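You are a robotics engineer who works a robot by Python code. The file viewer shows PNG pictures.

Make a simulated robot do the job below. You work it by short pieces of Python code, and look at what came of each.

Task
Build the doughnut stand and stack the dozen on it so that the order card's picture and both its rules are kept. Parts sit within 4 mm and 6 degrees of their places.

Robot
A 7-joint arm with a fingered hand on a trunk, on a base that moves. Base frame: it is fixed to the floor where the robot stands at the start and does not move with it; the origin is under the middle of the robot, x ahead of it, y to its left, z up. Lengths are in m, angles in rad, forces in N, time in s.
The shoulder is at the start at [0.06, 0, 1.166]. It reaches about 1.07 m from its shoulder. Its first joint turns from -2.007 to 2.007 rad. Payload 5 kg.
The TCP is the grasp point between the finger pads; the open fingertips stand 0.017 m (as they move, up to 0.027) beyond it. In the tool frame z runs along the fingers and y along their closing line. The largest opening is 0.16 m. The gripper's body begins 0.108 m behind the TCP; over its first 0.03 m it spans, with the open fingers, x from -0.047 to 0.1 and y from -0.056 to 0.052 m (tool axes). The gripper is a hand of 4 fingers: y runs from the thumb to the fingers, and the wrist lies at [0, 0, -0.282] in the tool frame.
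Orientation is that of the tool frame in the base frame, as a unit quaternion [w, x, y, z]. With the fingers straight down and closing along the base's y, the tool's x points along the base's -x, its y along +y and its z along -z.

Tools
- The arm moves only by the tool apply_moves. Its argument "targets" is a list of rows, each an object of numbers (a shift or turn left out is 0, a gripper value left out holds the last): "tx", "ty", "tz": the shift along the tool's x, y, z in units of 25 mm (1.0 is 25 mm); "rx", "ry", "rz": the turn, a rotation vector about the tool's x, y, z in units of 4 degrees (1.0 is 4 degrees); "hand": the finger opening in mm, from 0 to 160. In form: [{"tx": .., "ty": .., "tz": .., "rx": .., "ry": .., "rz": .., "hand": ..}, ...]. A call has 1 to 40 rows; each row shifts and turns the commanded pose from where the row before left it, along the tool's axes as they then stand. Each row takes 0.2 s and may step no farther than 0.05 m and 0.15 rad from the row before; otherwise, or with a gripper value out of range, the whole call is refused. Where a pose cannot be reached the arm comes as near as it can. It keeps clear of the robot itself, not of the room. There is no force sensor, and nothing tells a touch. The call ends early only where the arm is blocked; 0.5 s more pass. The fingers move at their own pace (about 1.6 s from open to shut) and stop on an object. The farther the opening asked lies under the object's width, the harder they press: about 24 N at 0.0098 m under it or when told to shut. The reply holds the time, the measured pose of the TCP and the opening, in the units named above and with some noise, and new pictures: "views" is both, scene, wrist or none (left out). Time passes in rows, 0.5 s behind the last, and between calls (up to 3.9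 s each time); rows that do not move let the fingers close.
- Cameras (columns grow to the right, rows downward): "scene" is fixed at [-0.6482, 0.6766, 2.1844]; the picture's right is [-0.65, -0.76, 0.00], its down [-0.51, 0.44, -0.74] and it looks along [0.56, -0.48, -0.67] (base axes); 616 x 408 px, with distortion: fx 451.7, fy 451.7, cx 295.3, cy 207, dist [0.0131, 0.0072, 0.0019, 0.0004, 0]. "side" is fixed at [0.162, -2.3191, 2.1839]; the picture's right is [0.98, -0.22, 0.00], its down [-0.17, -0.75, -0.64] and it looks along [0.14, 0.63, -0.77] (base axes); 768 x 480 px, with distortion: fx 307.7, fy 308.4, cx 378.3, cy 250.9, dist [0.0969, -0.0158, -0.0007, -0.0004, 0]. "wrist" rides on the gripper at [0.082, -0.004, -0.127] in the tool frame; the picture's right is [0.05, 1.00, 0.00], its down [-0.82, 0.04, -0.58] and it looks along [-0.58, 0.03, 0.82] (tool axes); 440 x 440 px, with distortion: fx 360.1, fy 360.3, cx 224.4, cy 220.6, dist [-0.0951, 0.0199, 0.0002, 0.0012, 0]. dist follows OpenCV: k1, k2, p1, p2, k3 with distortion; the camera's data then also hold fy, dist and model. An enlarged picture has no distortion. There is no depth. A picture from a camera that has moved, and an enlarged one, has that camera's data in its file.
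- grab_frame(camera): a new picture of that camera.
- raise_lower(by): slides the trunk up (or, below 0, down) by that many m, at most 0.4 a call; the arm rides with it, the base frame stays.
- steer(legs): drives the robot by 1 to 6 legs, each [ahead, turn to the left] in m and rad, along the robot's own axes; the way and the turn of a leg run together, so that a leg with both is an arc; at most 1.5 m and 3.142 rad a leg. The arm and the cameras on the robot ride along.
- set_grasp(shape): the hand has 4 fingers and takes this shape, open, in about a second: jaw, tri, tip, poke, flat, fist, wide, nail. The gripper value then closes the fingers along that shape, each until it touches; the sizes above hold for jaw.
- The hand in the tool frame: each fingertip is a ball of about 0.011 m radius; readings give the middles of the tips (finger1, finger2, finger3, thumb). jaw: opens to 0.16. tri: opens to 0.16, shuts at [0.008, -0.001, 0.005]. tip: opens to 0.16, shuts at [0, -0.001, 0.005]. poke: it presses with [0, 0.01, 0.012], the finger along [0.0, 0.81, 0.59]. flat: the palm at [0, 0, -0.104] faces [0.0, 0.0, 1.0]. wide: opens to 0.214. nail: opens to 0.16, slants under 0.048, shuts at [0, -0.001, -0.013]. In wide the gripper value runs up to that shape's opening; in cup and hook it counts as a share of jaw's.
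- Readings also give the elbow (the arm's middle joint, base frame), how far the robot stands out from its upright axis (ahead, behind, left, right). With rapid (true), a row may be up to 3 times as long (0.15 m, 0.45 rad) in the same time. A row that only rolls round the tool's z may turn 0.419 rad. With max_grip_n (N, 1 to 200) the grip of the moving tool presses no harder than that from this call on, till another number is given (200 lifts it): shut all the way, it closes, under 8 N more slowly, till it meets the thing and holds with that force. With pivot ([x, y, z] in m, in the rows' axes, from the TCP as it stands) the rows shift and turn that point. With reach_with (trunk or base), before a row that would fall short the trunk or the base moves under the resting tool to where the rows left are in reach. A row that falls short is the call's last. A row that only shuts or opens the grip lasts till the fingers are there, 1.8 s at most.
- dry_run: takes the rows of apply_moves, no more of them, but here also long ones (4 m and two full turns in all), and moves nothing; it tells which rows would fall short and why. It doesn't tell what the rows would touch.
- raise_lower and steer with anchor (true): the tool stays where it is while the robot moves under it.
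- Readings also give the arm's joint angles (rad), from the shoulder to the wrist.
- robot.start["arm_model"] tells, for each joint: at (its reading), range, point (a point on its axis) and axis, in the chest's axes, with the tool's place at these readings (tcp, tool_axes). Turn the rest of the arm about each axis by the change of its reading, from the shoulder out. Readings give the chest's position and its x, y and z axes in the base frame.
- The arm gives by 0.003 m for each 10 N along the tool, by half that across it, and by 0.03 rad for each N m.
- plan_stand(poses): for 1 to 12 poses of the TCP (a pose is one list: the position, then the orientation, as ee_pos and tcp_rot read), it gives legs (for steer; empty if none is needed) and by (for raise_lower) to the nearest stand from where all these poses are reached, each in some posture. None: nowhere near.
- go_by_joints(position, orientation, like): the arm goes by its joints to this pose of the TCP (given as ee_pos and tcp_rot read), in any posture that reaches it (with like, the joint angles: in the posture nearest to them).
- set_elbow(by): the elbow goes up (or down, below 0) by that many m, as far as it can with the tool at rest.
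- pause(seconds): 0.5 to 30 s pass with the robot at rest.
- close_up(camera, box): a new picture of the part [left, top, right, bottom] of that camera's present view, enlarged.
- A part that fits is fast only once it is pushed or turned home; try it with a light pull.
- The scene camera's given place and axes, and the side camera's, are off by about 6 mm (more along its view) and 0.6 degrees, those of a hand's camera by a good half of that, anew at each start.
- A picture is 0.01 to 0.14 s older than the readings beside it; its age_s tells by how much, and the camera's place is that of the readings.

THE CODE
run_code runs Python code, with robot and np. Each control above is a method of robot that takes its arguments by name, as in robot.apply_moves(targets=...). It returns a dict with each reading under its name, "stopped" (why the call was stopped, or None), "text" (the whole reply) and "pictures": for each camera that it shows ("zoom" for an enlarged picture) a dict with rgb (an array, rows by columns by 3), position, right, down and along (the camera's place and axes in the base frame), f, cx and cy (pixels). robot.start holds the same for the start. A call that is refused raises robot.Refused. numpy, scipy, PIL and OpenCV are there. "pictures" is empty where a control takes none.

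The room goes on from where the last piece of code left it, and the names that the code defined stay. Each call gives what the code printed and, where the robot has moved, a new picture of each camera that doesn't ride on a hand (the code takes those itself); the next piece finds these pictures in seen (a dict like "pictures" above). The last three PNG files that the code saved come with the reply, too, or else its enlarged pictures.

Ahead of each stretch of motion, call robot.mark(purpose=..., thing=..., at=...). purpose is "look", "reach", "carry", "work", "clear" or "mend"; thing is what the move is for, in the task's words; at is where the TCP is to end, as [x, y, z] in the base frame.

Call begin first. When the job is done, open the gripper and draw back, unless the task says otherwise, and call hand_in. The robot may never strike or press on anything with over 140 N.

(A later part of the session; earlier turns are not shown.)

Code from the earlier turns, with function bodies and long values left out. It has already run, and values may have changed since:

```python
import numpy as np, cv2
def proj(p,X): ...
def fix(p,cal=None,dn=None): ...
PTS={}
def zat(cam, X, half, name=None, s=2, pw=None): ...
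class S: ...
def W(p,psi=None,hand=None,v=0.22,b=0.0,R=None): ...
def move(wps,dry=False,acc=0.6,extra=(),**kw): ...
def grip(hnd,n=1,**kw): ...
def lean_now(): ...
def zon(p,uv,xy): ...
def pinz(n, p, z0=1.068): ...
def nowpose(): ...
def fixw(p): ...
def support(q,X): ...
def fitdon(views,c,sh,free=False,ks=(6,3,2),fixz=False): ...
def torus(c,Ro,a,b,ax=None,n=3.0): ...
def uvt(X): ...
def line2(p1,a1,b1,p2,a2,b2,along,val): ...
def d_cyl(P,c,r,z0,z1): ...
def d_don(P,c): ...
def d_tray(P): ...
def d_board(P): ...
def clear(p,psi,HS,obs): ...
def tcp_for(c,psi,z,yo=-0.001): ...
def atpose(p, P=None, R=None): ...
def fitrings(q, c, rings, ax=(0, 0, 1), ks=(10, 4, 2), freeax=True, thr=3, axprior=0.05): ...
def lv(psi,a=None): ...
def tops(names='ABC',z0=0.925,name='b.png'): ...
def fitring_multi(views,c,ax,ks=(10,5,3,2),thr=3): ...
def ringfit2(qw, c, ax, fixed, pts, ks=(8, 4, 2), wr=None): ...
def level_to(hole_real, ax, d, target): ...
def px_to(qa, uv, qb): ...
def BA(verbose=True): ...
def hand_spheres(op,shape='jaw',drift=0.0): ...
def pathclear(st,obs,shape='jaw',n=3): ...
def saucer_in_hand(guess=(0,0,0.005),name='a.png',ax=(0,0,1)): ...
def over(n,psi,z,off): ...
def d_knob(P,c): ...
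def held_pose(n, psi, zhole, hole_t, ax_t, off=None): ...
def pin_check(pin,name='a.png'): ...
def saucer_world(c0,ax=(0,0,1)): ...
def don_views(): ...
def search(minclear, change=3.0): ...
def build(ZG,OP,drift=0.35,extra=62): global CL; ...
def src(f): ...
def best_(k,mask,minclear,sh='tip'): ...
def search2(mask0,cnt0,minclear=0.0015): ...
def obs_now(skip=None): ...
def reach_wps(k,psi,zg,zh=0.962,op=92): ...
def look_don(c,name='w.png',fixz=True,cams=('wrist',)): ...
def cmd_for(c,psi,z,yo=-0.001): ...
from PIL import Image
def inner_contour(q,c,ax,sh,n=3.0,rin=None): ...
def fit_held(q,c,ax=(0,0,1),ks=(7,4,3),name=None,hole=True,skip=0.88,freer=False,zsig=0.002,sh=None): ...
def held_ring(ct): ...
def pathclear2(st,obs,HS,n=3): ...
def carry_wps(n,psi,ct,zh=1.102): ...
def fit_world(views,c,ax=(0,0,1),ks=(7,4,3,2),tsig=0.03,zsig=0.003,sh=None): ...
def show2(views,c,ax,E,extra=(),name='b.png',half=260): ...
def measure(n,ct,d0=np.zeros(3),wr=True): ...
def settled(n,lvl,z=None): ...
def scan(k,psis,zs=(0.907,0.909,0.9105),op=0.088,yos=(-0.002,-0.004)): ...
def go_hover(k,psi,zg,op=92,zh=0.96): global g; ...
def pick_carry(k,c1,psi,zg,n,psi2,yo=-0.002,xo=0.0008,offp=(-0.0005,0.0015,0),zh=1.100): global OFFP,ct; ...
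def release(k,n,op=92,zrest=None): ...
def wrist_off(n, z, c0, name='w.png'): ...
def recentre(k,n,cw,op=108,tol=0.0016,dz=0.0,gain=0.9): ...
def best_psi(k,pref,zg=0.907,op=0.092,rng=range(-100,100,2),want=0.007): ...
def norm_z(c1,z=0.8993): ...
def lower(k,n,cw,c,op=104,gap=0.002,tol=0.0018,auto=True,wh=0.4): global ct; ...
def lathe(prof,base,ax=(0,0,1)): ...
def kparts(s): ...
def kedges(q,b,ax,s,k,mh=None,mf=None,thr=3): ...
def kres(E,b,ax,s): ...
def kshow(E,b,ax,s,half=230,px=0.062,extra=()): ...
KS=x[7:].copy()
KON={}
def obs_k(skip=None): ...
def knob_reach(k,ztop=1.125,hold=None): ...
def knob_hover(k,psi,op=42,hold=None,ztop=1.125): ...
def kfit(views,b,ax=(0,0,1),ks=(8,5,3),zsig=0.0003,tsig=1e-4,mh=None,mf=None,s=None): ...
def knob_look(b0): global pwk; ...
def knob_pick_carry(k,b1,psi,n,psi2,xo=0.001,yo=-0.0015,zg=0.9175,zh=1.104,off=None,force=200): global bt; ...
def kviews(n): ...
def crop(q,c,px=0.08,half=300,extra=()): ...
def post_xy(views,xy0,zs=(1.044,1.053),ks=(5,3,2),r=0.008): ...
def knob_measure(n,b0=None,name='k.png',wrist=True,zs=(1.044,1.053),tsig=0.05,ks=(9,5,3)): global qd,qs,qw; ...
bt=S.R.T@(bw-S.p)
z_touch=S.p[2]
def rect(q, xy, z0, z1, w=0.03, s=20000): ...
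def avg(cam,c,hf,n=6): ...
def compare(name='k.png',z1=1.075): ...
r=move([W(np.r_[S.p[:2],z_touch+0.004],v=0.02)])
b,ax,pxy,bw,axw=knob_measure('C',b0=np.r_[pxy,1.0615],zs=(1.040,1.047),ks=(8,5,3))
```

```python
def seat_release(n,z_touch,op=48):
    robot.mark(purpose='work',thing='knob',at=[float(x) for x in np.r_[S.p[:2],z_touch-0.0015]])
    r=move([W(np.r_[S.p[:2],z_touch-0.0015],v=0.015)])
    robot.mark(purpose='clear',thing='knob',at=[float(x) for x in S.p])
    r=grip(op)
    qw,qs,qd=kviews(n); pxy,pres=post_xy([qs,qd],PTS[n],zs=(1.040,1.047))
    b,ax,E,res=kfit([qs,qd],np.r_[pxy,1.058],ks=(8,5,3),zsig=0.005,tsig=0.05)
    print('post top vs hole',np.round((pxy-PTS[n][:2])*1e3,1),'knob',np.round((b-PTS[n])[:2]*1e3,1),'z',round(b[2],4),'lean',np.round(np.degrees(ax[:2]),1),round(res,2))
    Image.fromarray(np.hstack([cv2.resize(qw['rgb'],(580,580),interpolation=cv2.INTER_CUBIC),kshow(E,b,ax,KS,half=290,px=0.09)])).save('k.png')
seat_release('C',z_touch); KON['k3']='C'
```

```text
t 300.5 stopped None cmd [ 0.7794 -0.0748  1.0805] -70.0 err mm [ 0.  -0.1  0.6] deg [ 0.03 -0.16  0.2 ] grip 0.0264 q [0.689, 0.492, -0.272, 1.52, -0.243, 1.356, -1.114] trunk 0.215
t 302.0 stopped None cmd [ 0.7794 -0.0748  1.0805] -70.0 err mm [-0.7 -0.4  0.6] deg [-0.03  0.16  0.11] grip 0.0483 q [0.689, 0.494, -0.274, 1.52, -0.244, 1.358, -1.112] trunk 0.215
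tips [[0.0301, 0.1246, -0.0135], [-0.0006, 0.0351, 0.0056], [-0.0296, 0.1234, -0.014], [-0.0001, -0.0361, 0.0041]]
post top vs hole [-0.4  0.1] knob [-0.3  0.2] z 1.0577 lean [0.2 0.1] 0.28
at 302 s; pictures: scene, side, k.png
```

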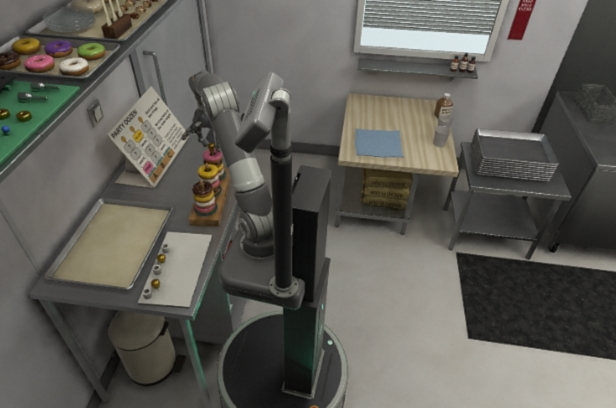

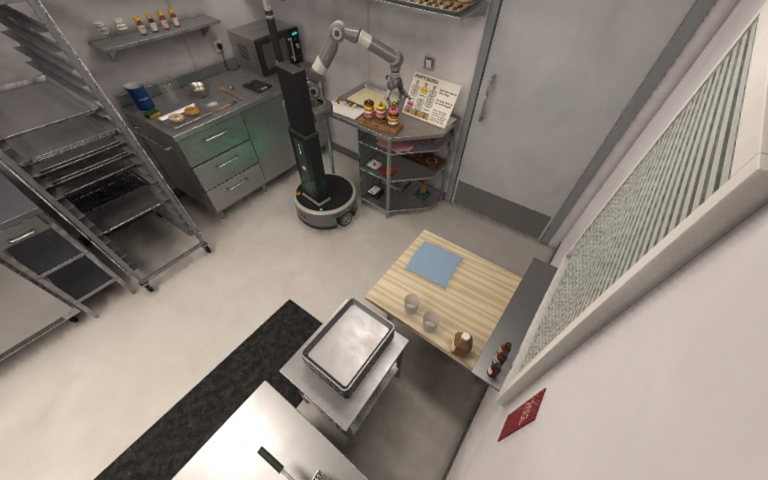

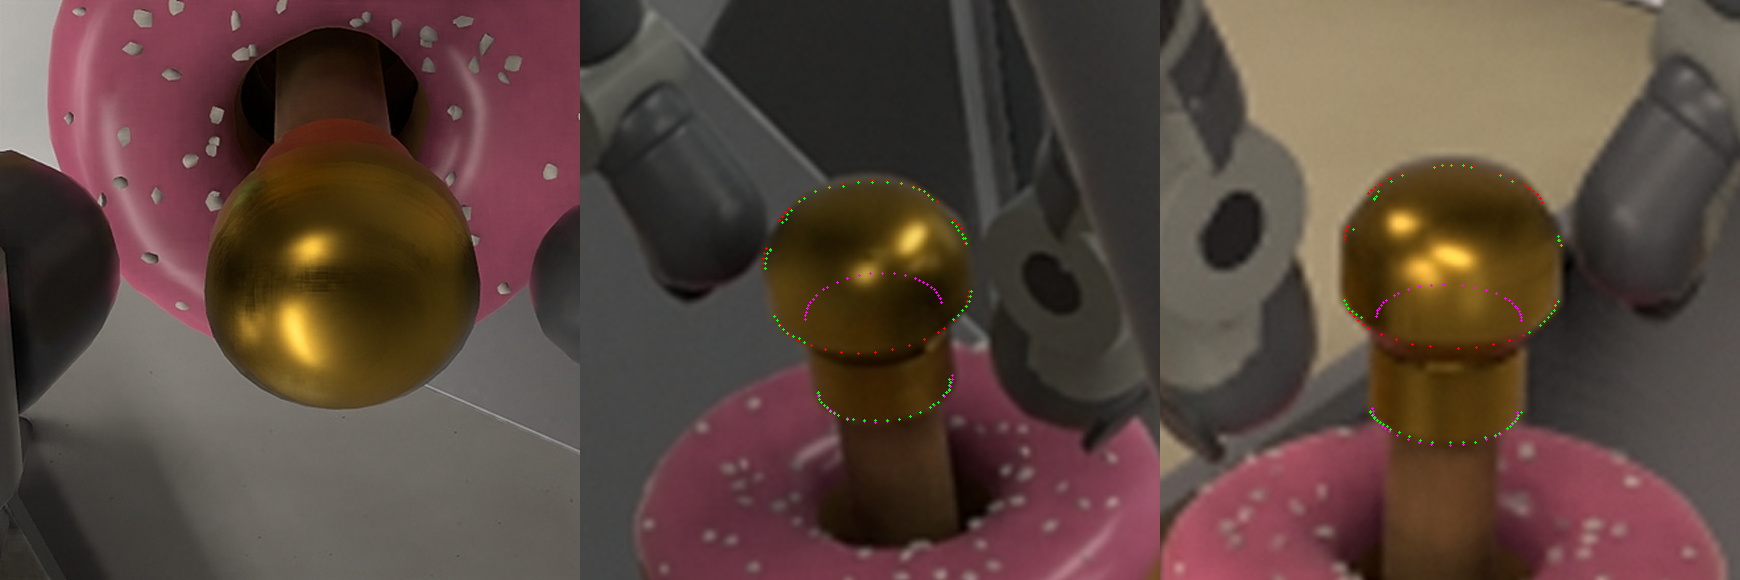

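```python
k,psi='k2',-72
b1=knob_hover(k,psi,op=42,ztop=1.135)
```

```text
17 (0.022096675094033652, 'k2')
t 305.9 stopped None cmd [0.5087 0.3399 0.955 ] -72.0 err mm [-2.1  1.1  1. ] deg [-0.16 -0.03 -0.02] grip 0.0407 q [0.002, 0.23, 0.117, 2.286, -0.234, 0.73, 0.258] trunk 0.215
[[0.031, 0.1203, -0.0097], [-0.0001, 0.0311, 0.0057], [-0.0298, 0.1224, -0.0115], [-0.0003, -0.033, 0.0034]]
knob base (cmd frame) [0.5077 0.3401 0.8915] vs map [0.5 1.  0.1] tool [ 0.5 -0.9 63.5] res 0.39
at 306 s; pictures: scene, side, k.png
```

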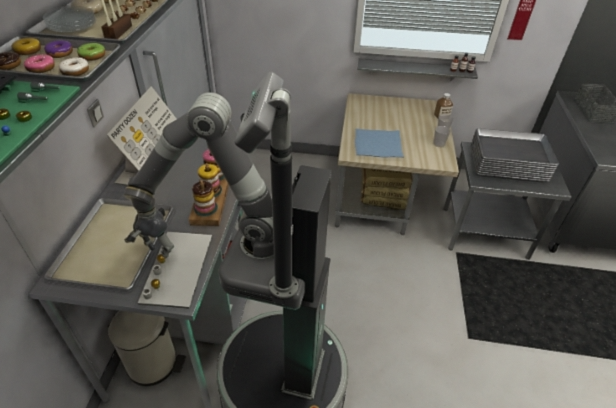

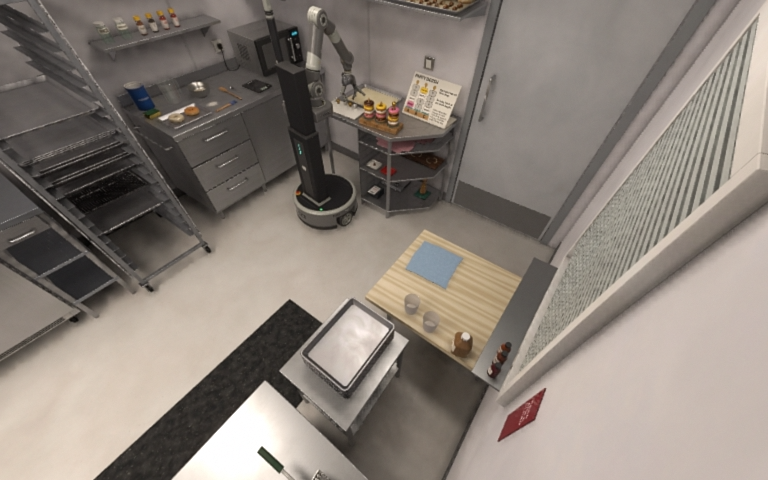

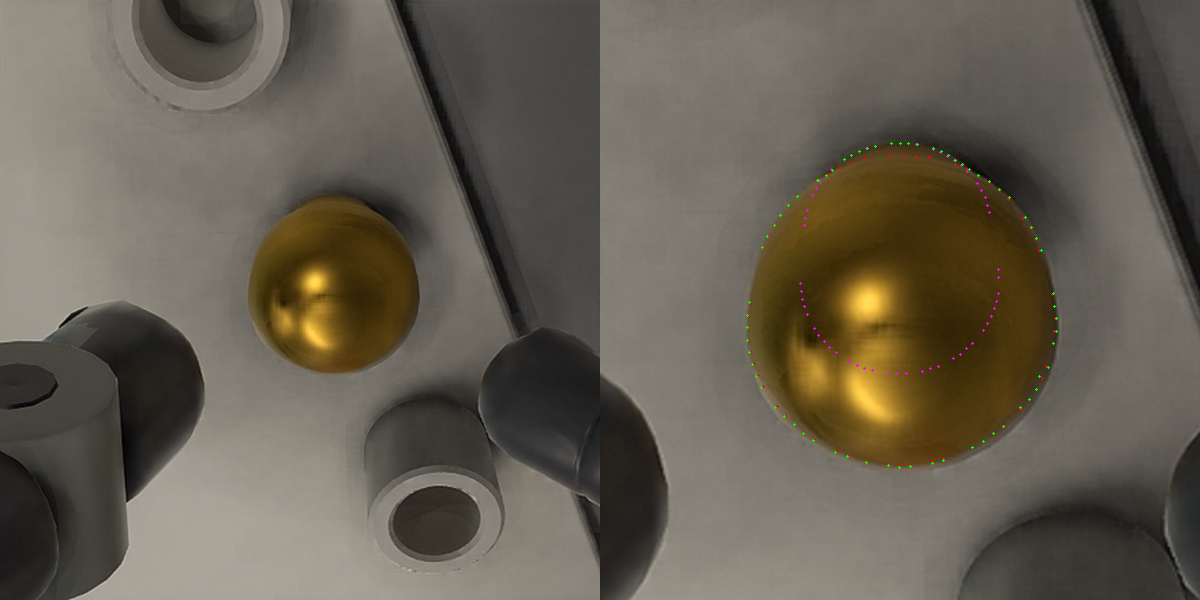

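```python
knob_pick_carry(k,b1,psi,'B',-70,xo=0.0006,yo=-0.0009,zh=1.1015,off=np.array([0.0031,0.0007,0]))
b,ax,pxy,bw,axw=knob_measure('B',b0=np.r_[PTS['B'][:2],1.0765],ks=(12,6,3))
```

```text
15 carry rows, clear (0.0044, 'postB') (0.036, 'postA')
t 308.6 stopped None cmd [0.5088 0.3398 0.9175] -72.0 err mm [-1.5 -1.3  2. ] deg [ 0.    0.   -0.02] grip 0.0264 q [-0.005, 0.316, 0.105, 2.307, -0.22, 0.604, 0.305] trunk 0.215
[[0.03, 0.1097, -0.0034], [0.0003, 0.0233, 0.0062], [-0.03, 0.1092, -0.0021], [0.0, -0.0255, 0.0039]]
t 312.1 stopped None cmd [ 0.6986 -0.0004  1.1015] -70.0 err mm [-0.7 -0.2 -0.4] deg [ 0.09 -0.07  0.2 ] grip 0.0264 q [0.522, 0.237, -0.307, 1.834, -0.271, 1.274, -0.953] trunk 0.215
[[0.0298, 0.0948, 0.0047], [-0.0004, 0.0216, 0.0059], [-0.0303, 0.0959, 0.0043], [-0.0004, -0.0249, 0.0027]]
post top vs hole mm [-0.2 -0.3] 0.15
wrist: base in tool [ 2.6 -0.2 25.8] lean (base xy) deg [ 3.4 -1.6] 0.34
fixed: base-post mm [-1.4  1.5] z 1.0759 lean [-0.5 -1.6] 0.38 real-cmd [ 1.4 -1.   0.2]
at 312 s; pictures: scene, side, k.png
```

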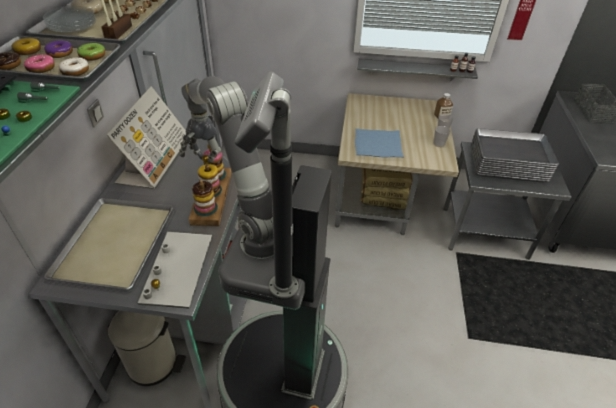

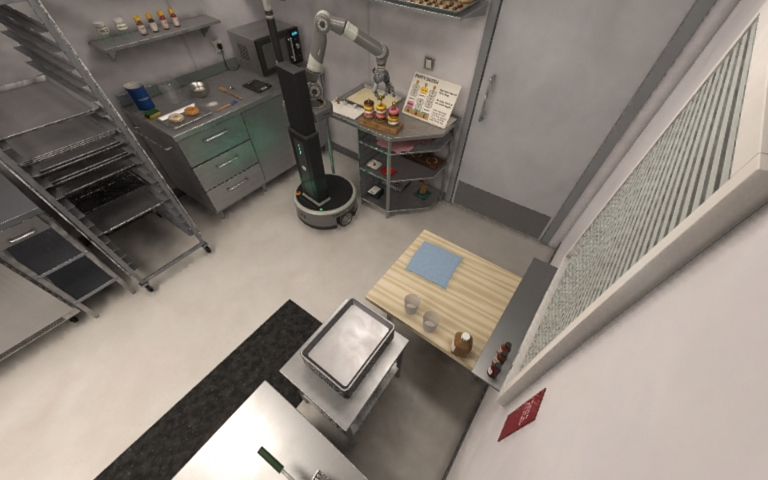

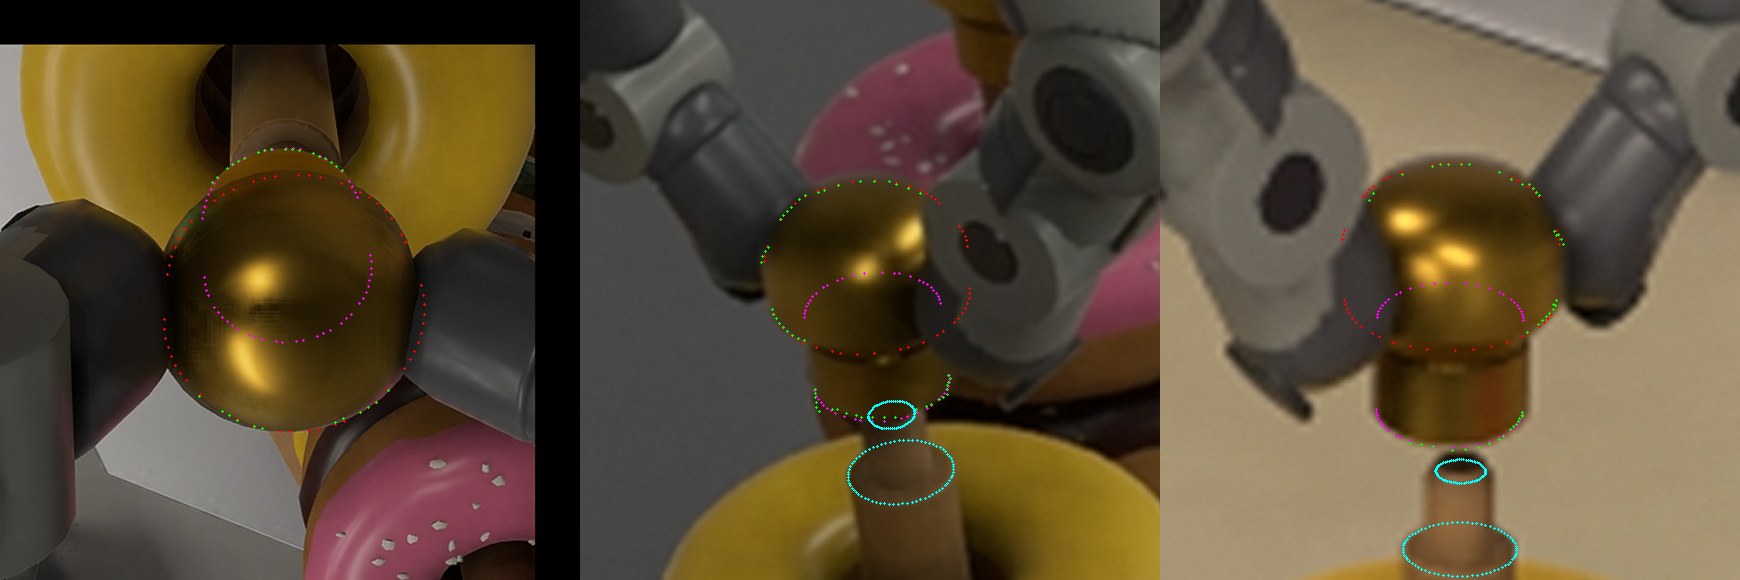

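```python
def align(n,b,pxy,gain=0.75,z=1.0718):
    global bt
    d=(pxy-b[:2])*gain; dz=z-b[2]
    r=move([W(S.p+np.r_[d,dz*0.55],v=0.02,b=0.001),W(S.p+np.r_[d,dz],v=0.015)])
    return knob_measure(n,b0=np.r_[pxy,z],name='k0.png')
def press(n,b,pxy,extra=0.0075):
    global z_touch
    z_touch=S.p[2]-(b[2]-1.0576); xy=S.p[:2]+(pxy-b[:2])*0.4
    robot.mark(purpose='work',thing='knob',at=[float(x) for x in np.r_[xy,z_touch-extra]])
    r=move([W(np.r_[xy,S.p[2]-0.004],v=0.015),W(np.r_[xy,z_touch],v=0.015),W(np.r_[xy,z_touch-extra],v=0.011)]); print(r['fingertips'])
    return knob_measure(n,b0=np.r_[pxy,1.058],zs=(1.040,1.047),ks=(10,5,3))
bt=S.R.T@(bw-S.p)
b,ax,pxy,bw,axw=align('B',b,pxy,gain=0.7)
if np.linalg.norm(b[:2]-pxy)<0.001: b,ax,pxy,bw,axw=press('B',b,pxy)
```

```text
t 312.7 stopped None cmd [ 0.6995 -0.0014  1.0974] -70.0 err mm [0.2 1.  0.5] deg [-0.07 -0.09  0.2 ] grip 0.0264 q [0.522, 0.243, -0.305, 1.836, -0.267, 1.264, -0.951] trunk 0.215
post top vs hole mm [-0.2 -0.4] 0.14
wrist: base in tool [ 2.5 -0.  26. ] lean (base xy) deg [ 1.6 -1.4] 0.3
fixed: base-post mm [-1.2  0.6] z 1.0726 lean [ 0.2 -1.7] 0.28 real-cmd [ 0.5 -0.7  1.2]
at 313 s; pictures: scene, side, k0.png
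```

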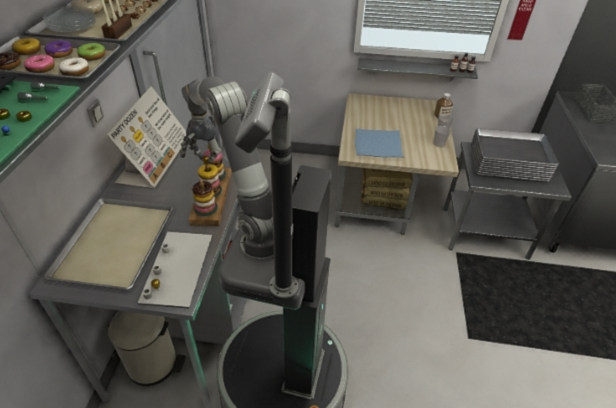

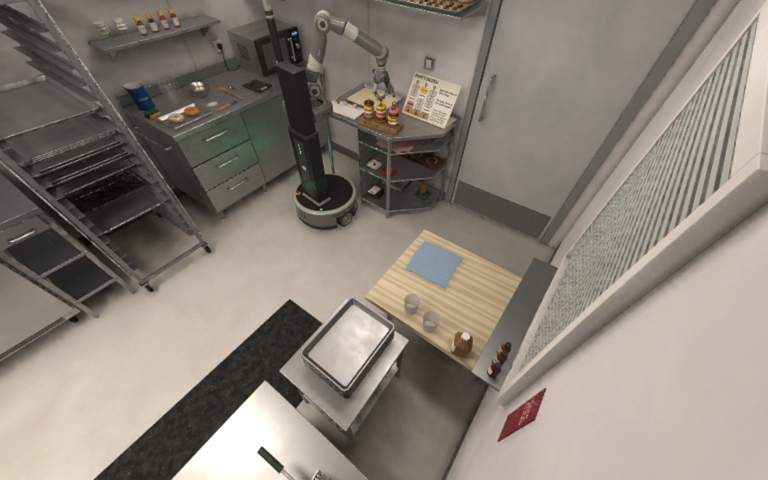

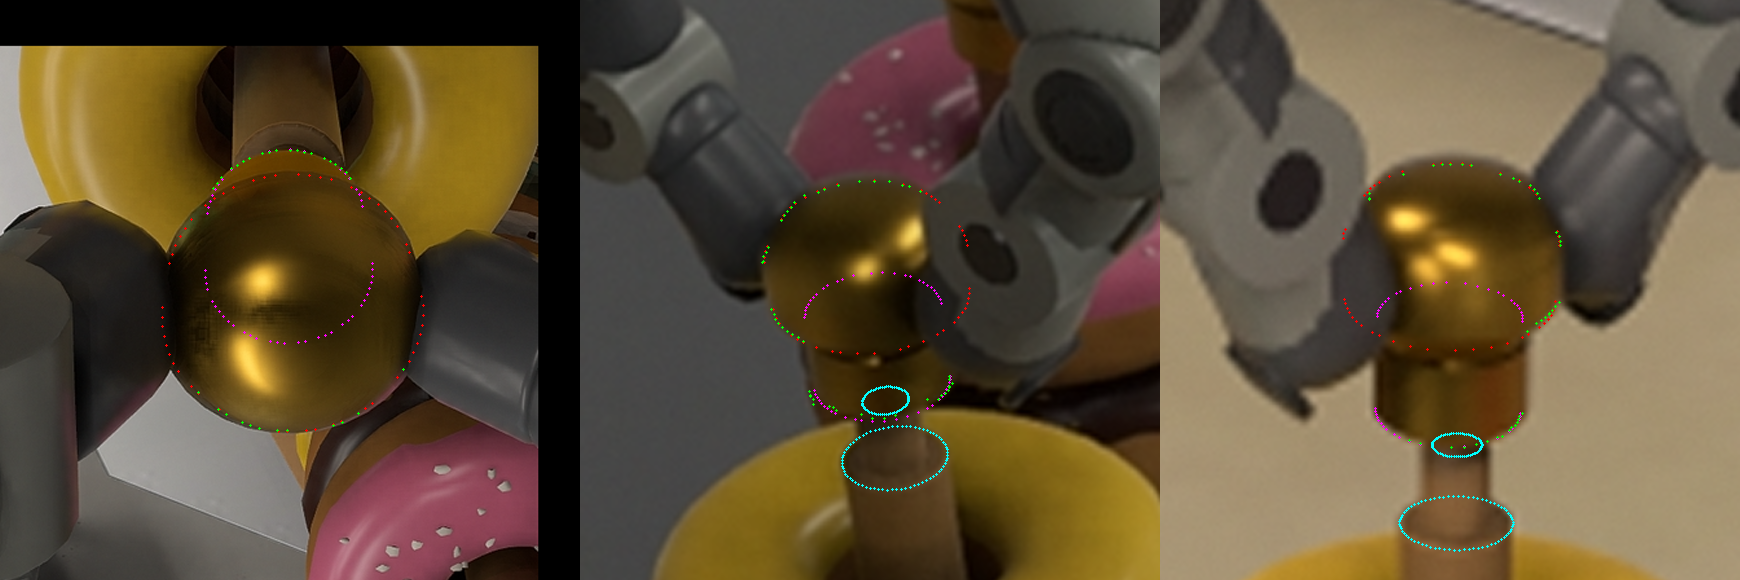

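```python
b,ax,pxy,bw,axw=press('B',b,b[:2]+(pxy-b[:2])*1.8)
```

```text
t 314.8 stopped None cmd [ 0.7004 -0.0019  1.0748] -70.0 err mm [-0.8  0.8  7.2] deg [ 0.02 -0.57 -0.05] grip 0.0271 q [0.527, 0.26, -0.304, 1.857, -0.237, 1.21, -0.941] trunk 0.215
[[0.0298, 0.0948, 0.0047], [0.0001, 0.0228, 0.0064], [-0.0303, 0.0959, 0.0043], [-0.0001, -0.0237, 0.0027]]
post top vs hole mm [ 0.3 -0.6] 0.19
wrist: base in tool [ 2.4  0.4 25.5] lean (base xy) deg [ 1.  -1.8] 0.41
fixed: base-post mm [0.  0.6] z 1.0574 lean [-0.7 -1.7] 0.41 real-cmd [ 0.9 -0.6  8.1]
at 315 s; pictures: scene, side, k.png
```

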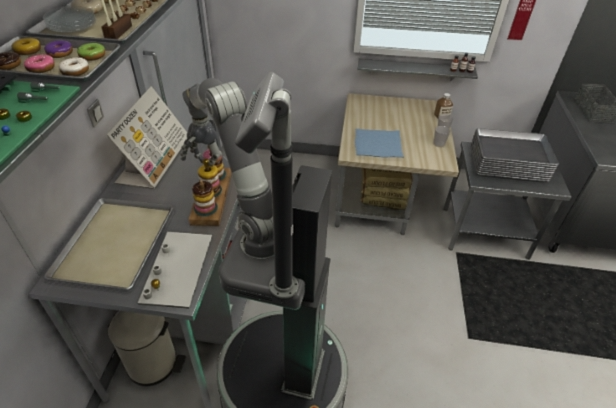

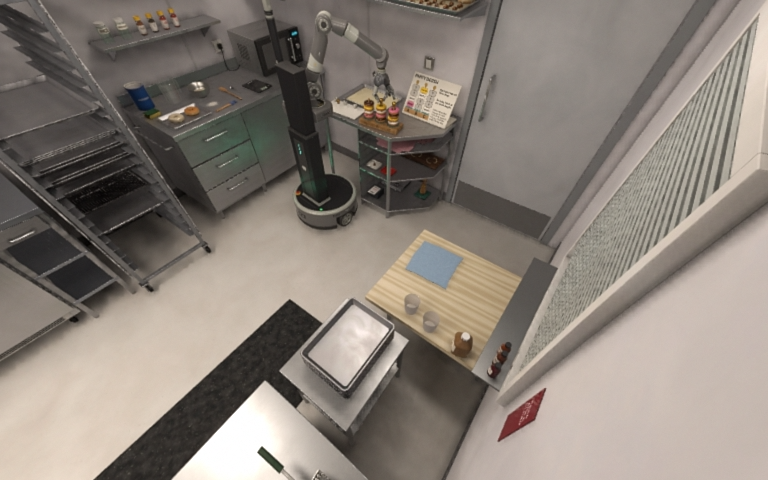

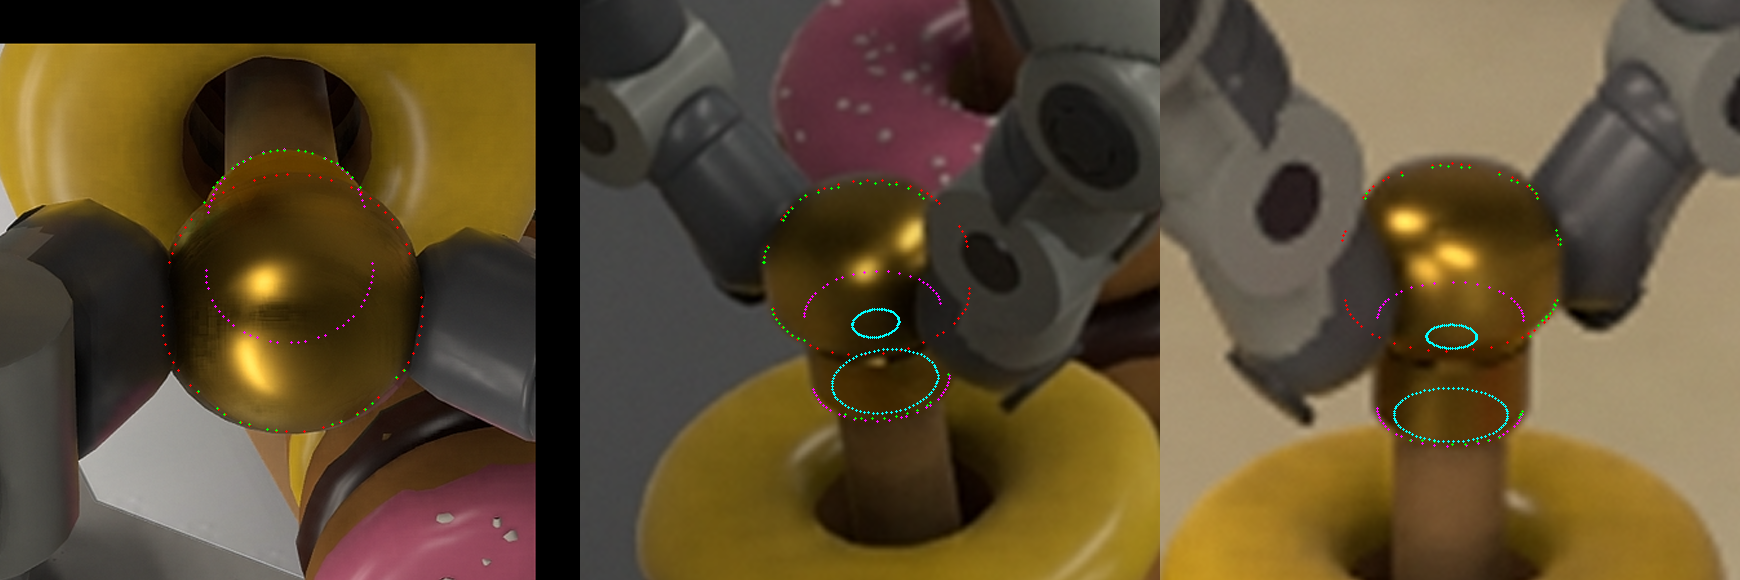

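```python
def pull(n,pxy):
    robot.mark(purpose='work',thing='knob',at=[float(x) for x in np.r_[S.p[:2],z_touch+0.004]])
    r=move([W(np.r_[S.p[:2],z_touch+0.004],v=0.02)])
    out=knob_measure(n,b0=np.r_[pxy,1.061],zs=(1.040,1.047),ks=(8,5,3))
    Image.fromarray(np.hstack([rect(avg(cam,np.r_[PTS[n][:2],1.06],hf,3),PTS[n][:2],1.043,1.075)[0] for cam,hf in (('side',20),('scene',45))])).save('c.png'); return out
b,ax,pxy,bw,axw=pull('B',pxy)
```

```text
t 315.8 stopped None cmd [ 0.7004 -0.0019  1.0863] -70.0 err mm [-1.   0.1 -0.1] deg [ 0.06 -0.32  0.11] grip 0.027 q [0.525, 0.253, -0.305, 1.854, -0.248, 1.225, -0.948] trunk 0.215
post top vs hole mm [-0.9 -0.8] 0.2
wrist: base in tool [ 2.5  0.4 25.7] lean (base xy) deg [ 0.4 -1.4] 0.33
fixed: base-post mm [-0.4 -0.1] z 1.0612 lean [-0.1  0. ] 0.36 real-cmd [-0.6 -1.6  0.6]
at 316 s; pictures: scene, side, k.png, c.png
```

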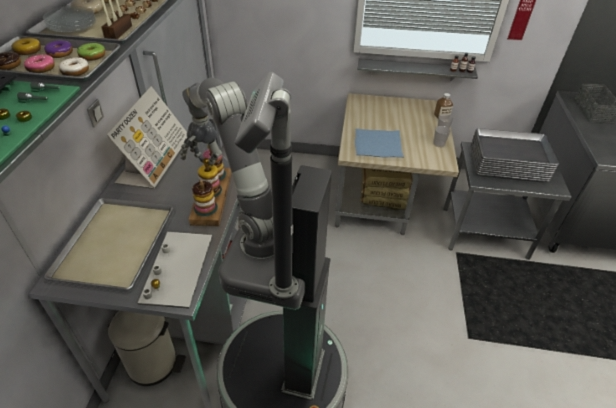

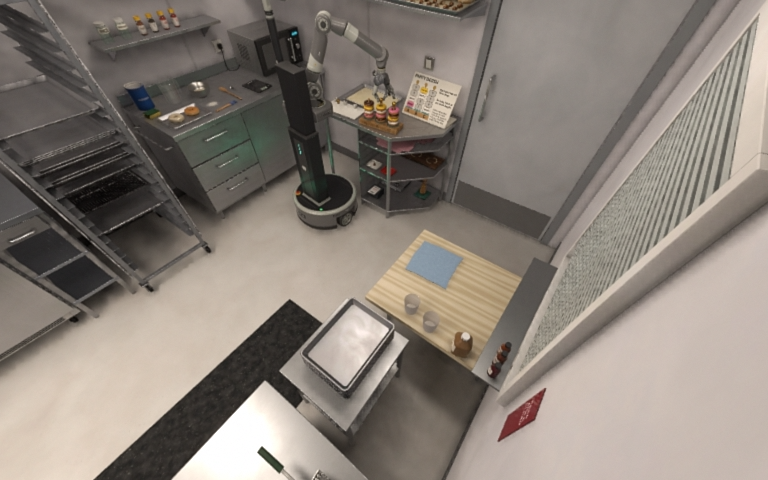

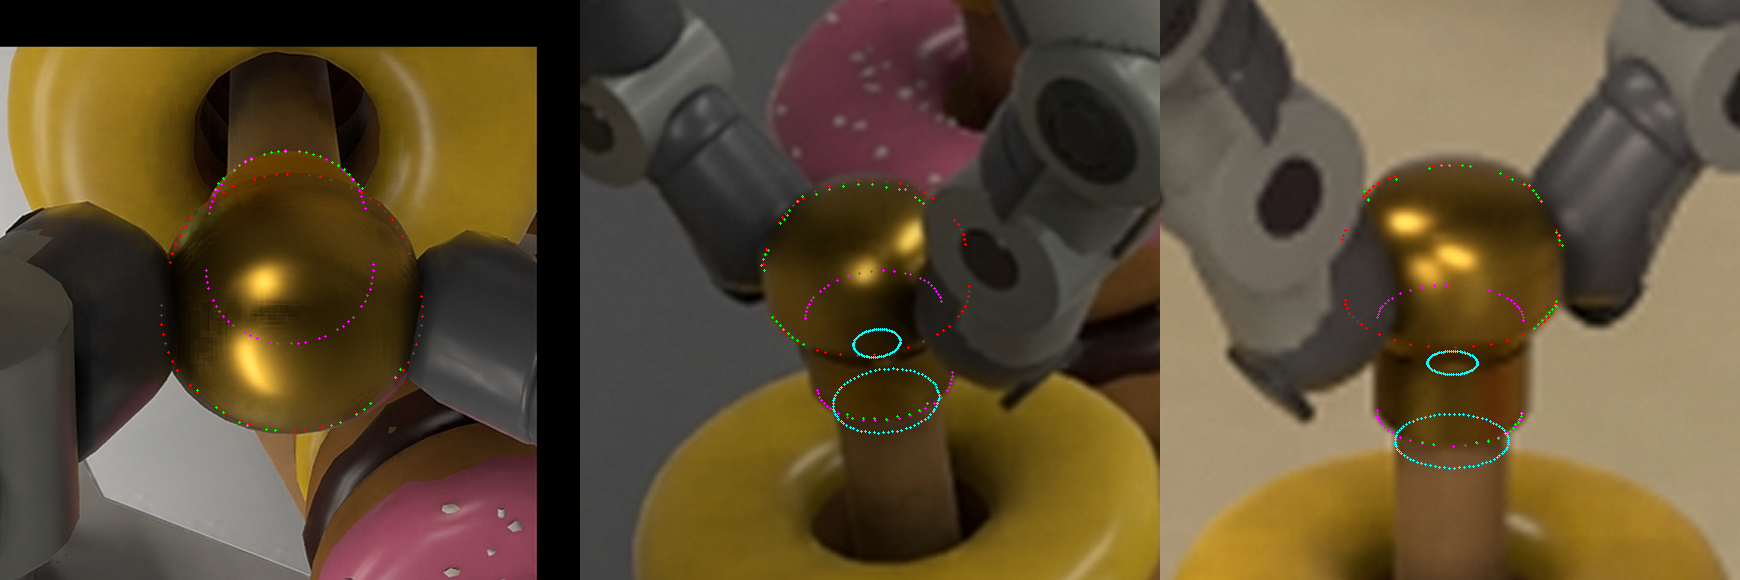

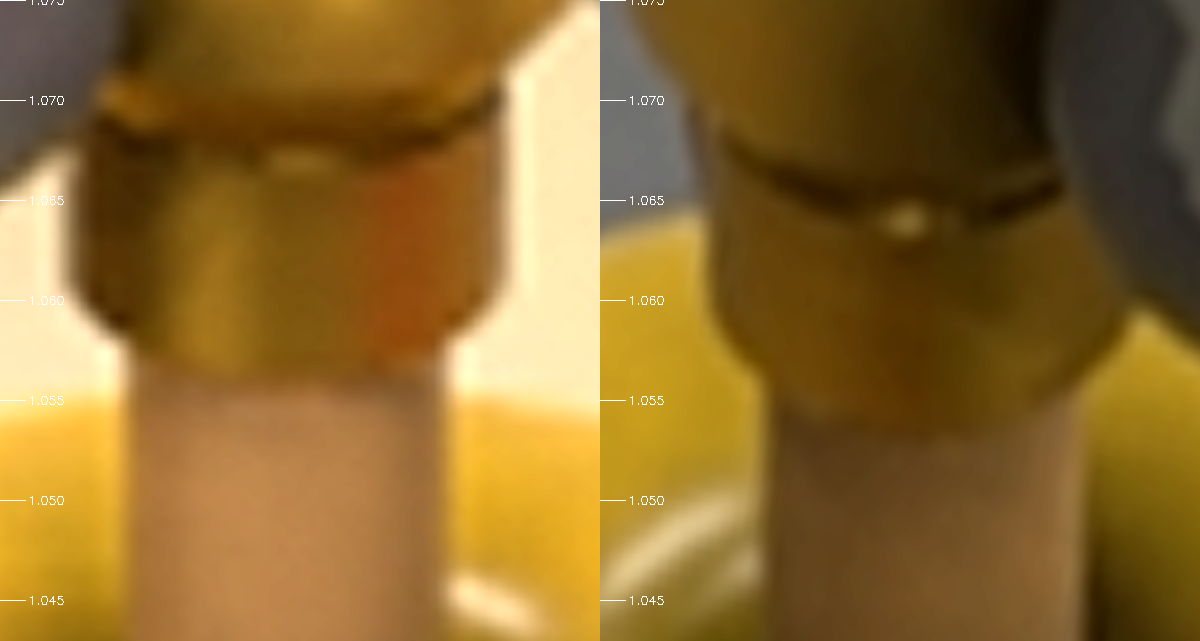

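```python
seat_release('B',z_touch); KON['k2']='B'
```

```text
t 316.6 stopped None cmd [ 0.7004 -0.0019  1.0808] -70.0 err mm [-1.3  0.1  0.7] deg [-0.16 -0.03  0.11] grip 0.027 q [0.522, 0.258, -0.305, 1.857, -0.248, 1.216, -0.937] trunk 0.215
t 318.1 stopped None cmd [ 0.7004 -0.0019  1.0808] -70.0 err mm [-1.6  0.   0.9] deg [-0.25  0.04  0.11] grip 0.0491 q [0.522, 0.262, -0.305, 1.857, -0.25, 1.216, -0.937] trunk 0.215
tips [[0.0294, 0.1168, -0.0081], [0.0, 0.0337, 0.0057], [-0.0293, 0.119, -0.0104], [-0.0006, -0.0375, 0.0041]]
post top vs hole [-0.4 -0.1] knob [-0.4  0.9] z 1.0575 lean [-2.1 -1.8] 0.53
at 318 s; pictures: scene, side, k.png
```

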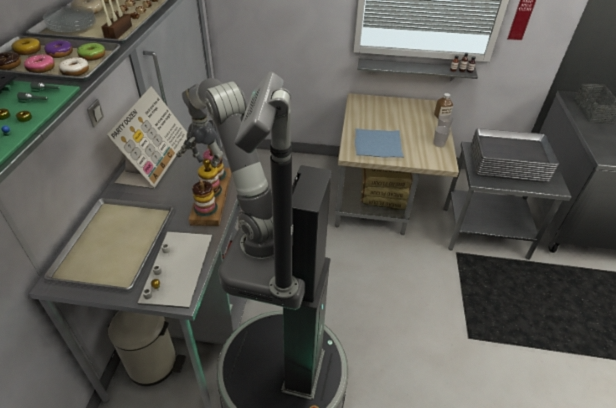

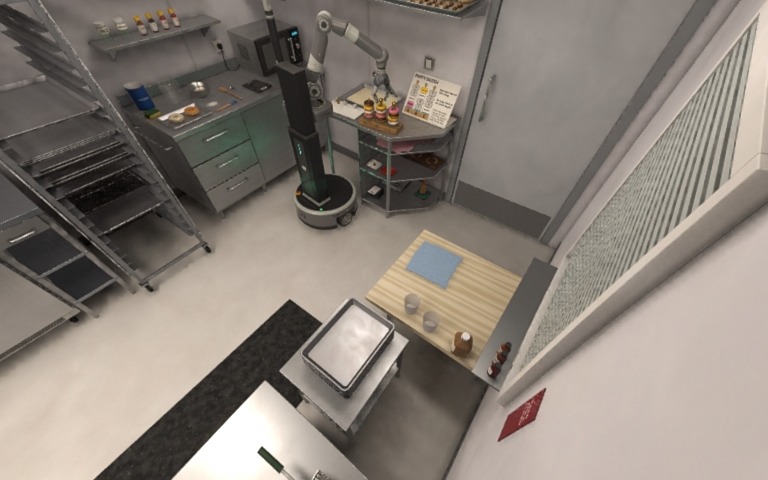

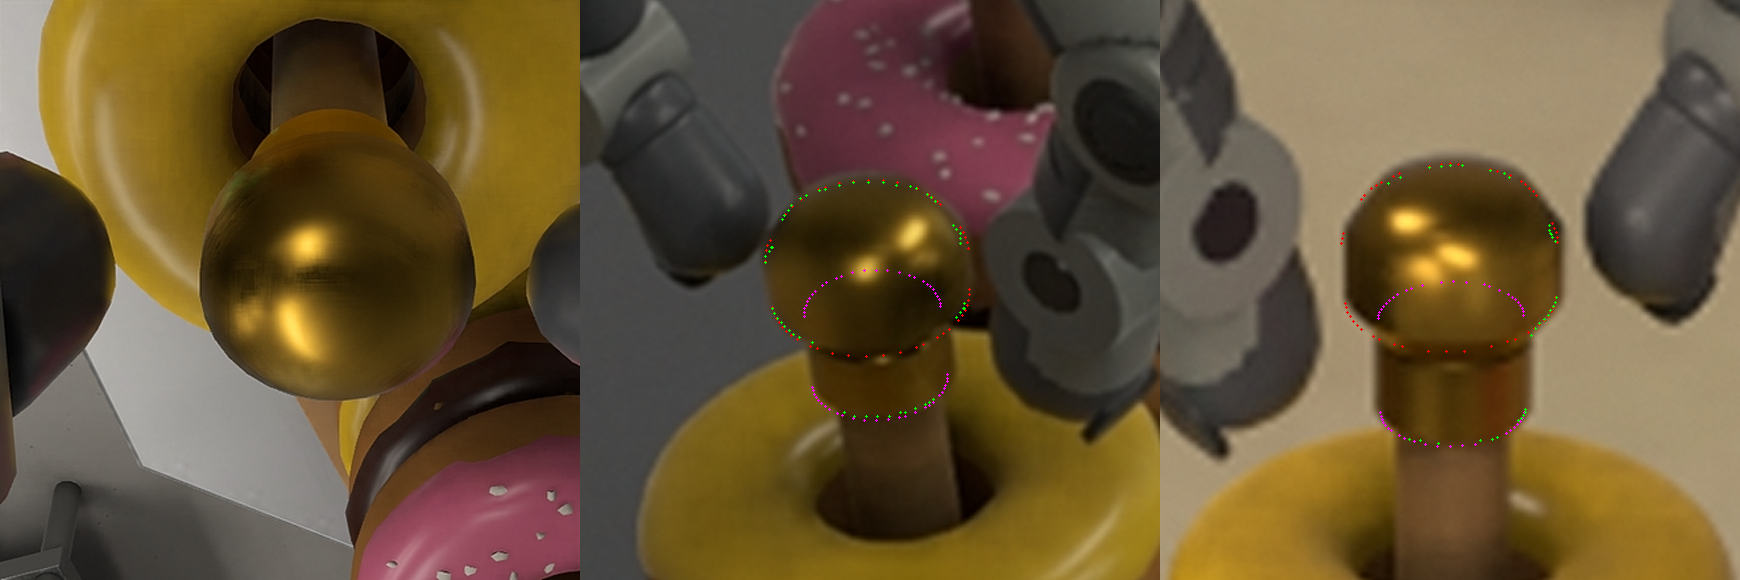

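```python
k,psi='k1',-61
b1=knob_hover(k,psi,op=42,ztop=1.135)
```

```text
17 (0.022185439425946488, 'k1')
t 321.9 stopped None cmd [0.4164 0.4108 0.955 ] -61.0 err mm [-3.1 -0.7  1.9] deg [-0.14  0.22  0.07] grip 0.0418 q [-0.082, 0.23, 0.346, 2.304, -0.316, 0.73, 0.436] trunk 0.215
[[0.0308, 0.1217, -0.0132], [0.0004, 0.0309, 0.0062], [-0.0301, 0.123, -0.0125], [0.0002, -0.0335, 0.0043]]
knob base (cmd frame) [0.4159 0.4124 0.8915] vs map [0.8 2.6 0.1] tool [ 1.7  0.3 63.5] res 0.33
at 322 s; pictures: scene, side, k.png
```

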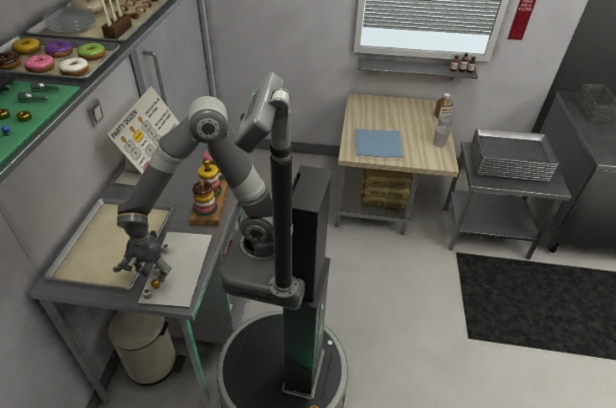

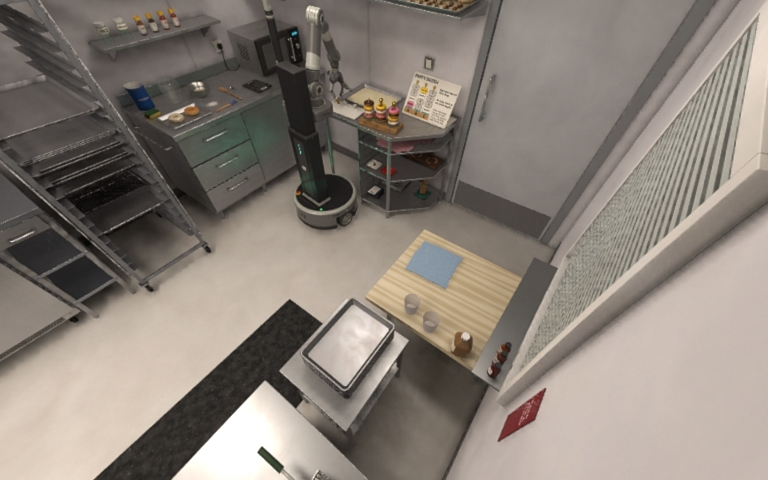

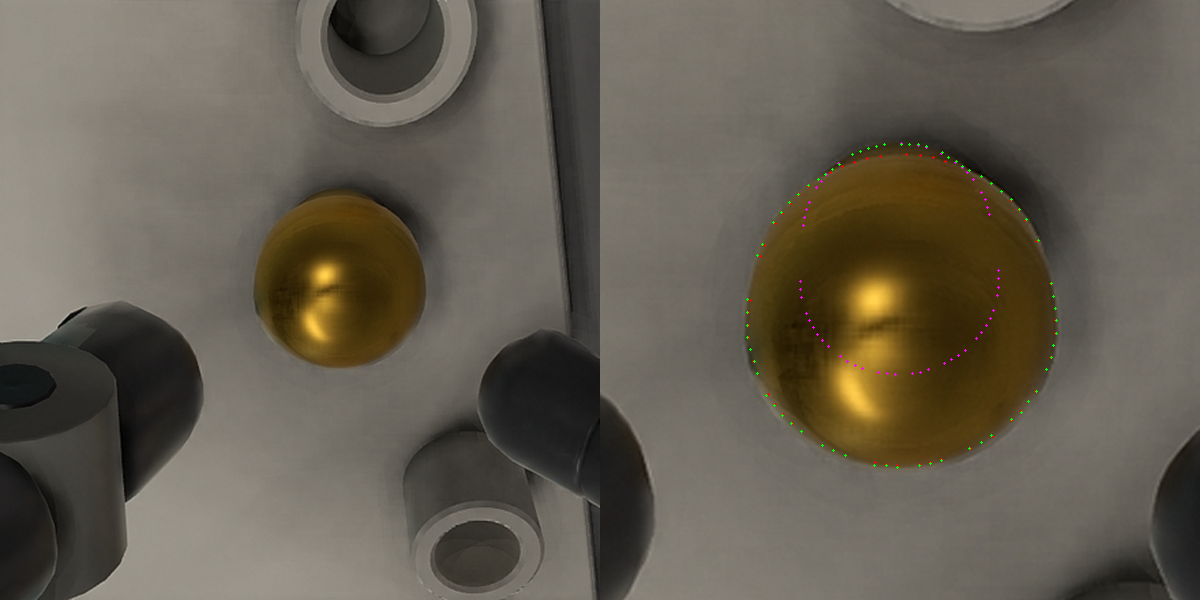

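```python
knob_pick_carry(k,b1,psi,'A',-70,xo=0.0004,yo=-0.0007,zg=0.9165,zh=1.1015,off=np.array([0.0019,0.0013,0]))
b,ax,pxy,bw,axw=knob_measure('A',b0=np.r_[PTS['A'][:2],1.0765],ks=(12,6,3))
```

```text
15 carry rows, clear (0.0054, 'postA') (0.0361, 'cup1')
t 324.5 stopped None cmd [0.4167 0.4124 0.9165] -61.0 err mm [-2.2  0.3  0.3] deg [-0.04  0.16  0.07] grip 0.028 q [-0.119, 0.323, 0.312, 2.318, -0.346, 0.607, 0.529] trunk 0.215
[[0.0304, 0.1123, -0.0042], [0.0002, 0.0229, 0.0055], [-0.0301, 0.1133, -0.005], [0.0003, -0.0242, 0.0036]]
t 328.0 stopped None cmd [0.6187 0.0734 1.1015] -70.0 err mm [-1.5 -0.1  0.5] deg [ 0.03 -0.16  0.36] grip 0.0275 q [0.414, 0.014, -0.23, 2.098, -0.328, 1.208, -0.721] trunk 0.215
[[0.0297, 0.0937, 0.0042], [0.0002, 0.0229, 0.0055], [-0.0307, 0.0967, 0.0043], [-0.0004, -0.0231, 0.0028]]
post top vs hole mm [-0.   0.1] 0.29
wrist: base in tool [-0.   0.5 23.5] lean (base xy) deg [ 1.8 -0.2] 0.27
fixed: base-post mm [-1.  -2.6] z 1.0772 lean [ 1.2 -0.5] 0.37 real-cmd [-0.7 -1.7 -0.8]
at 328 s; pictures: scene, side, k.png
```

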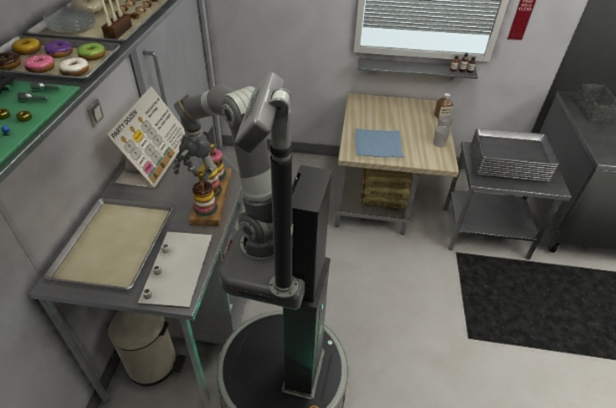

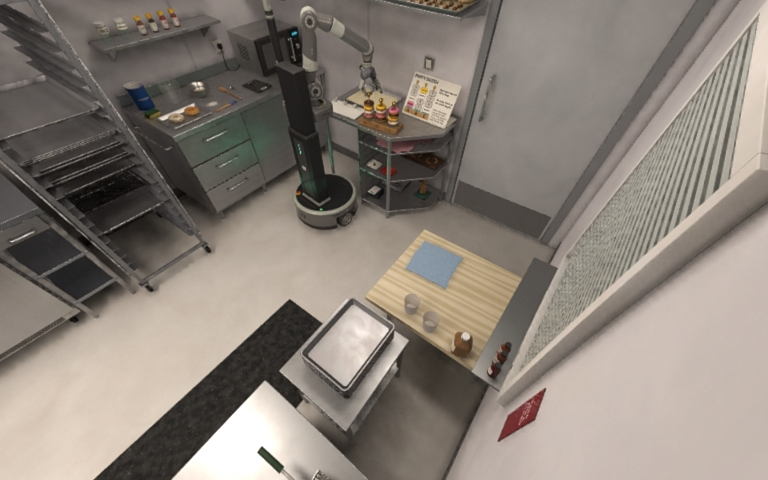

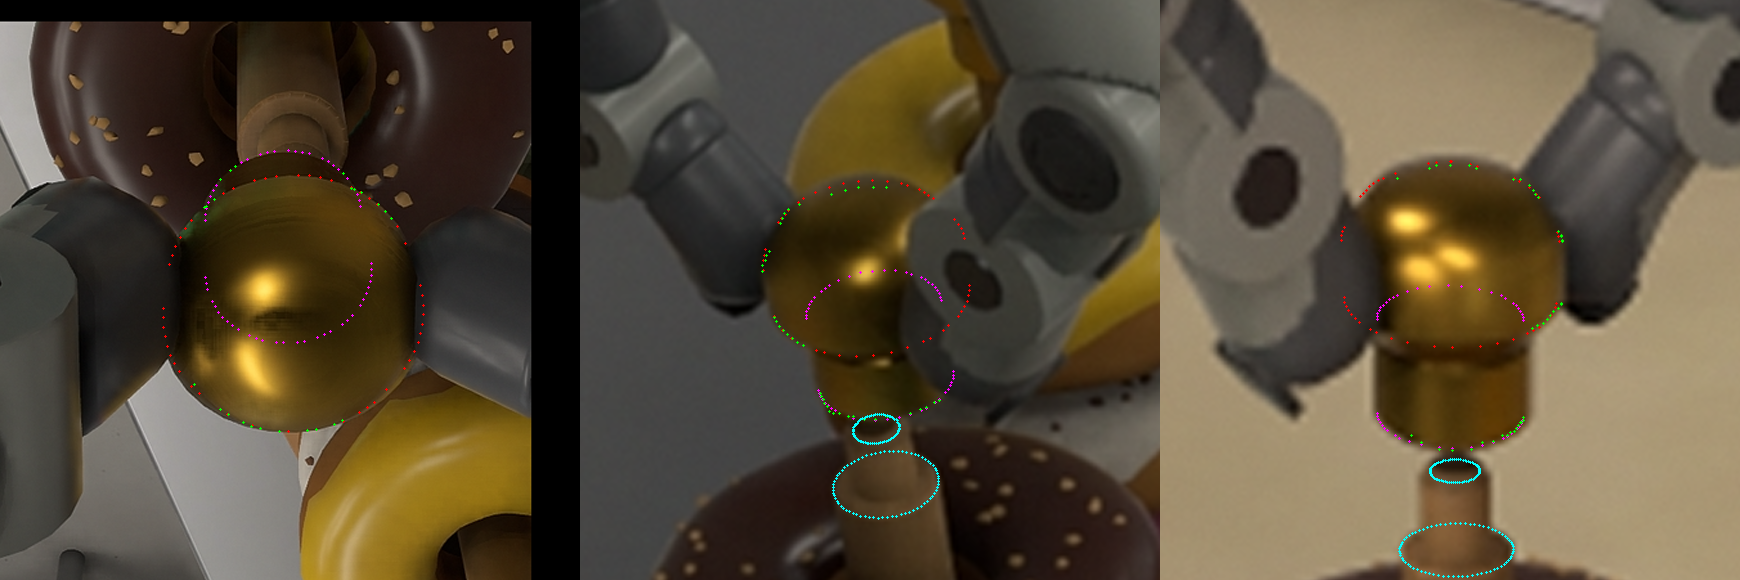

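```python
bt=S.R.T@(bw-S.p)
b,ax,pxy,bw,axw=align('A',b,pxy,gain=0.85,z=1.0722)
if np.linalg.norm(b[:2]-pxy)<0.0013: b,ax,pxy,bw,axw=press('A',b,b[:2]+(pxy-b[:2])*1.5)
```

```text
t 328.6 stopped None cmd [0.6195 0.0756 1.0965] -70.0 err mm [-1.7  0.9  0.9] deg [-0.04 -0.25  0.36] grip 0.0275 q [0.41, 0.023, -0.227, 2.1, -0.323, 1.194, -0.712] trunk 0.215
post top vs hole mm [-0.   0.1] 0.29
wrist: base in tool [ 0.1  0.3 23.4] lean (base xy) deg [ 2.4 -0.2] 0.21
fixed: base-post mm [ 0.5 -1. ] z 1.0737 lean [1.9 0.2] 0.32 real-cmd [ 0.2 -2.3  0.5]
t 330.7 stopped None cmd [0.6192 0.0762 1.0729] -70.0 err mm [-0.4  0.4  8.7] deg [-0.08 -0.51  0.27] grip 0.0281 q [0.412, 0.042, -0.229, 2.128, -0.295, 1.129, -0.698] trunk 0.215
[[0.0297, 0.0937, 0.0042], [0.0002, 0.0229, 0.0055], [-0.0307, 0.0967, 0.0043], [-0.0004, -0.0231, 0.0028]]
post top vs hole mm [ 1.4 -0.2] 0.19
wrist: base in tool [-0.4  0.2 22.8] lean (base xy) deg [4.1 0. ] 0.22
fixed: base-post mm [0.1 0. ] z 1.0574 lean [ 0.2 -0.5] 0.34 real-cmd [ 1.4 -1.7  7.4]
at 331 s; pictures: scene, side, k0.png, k.png
```

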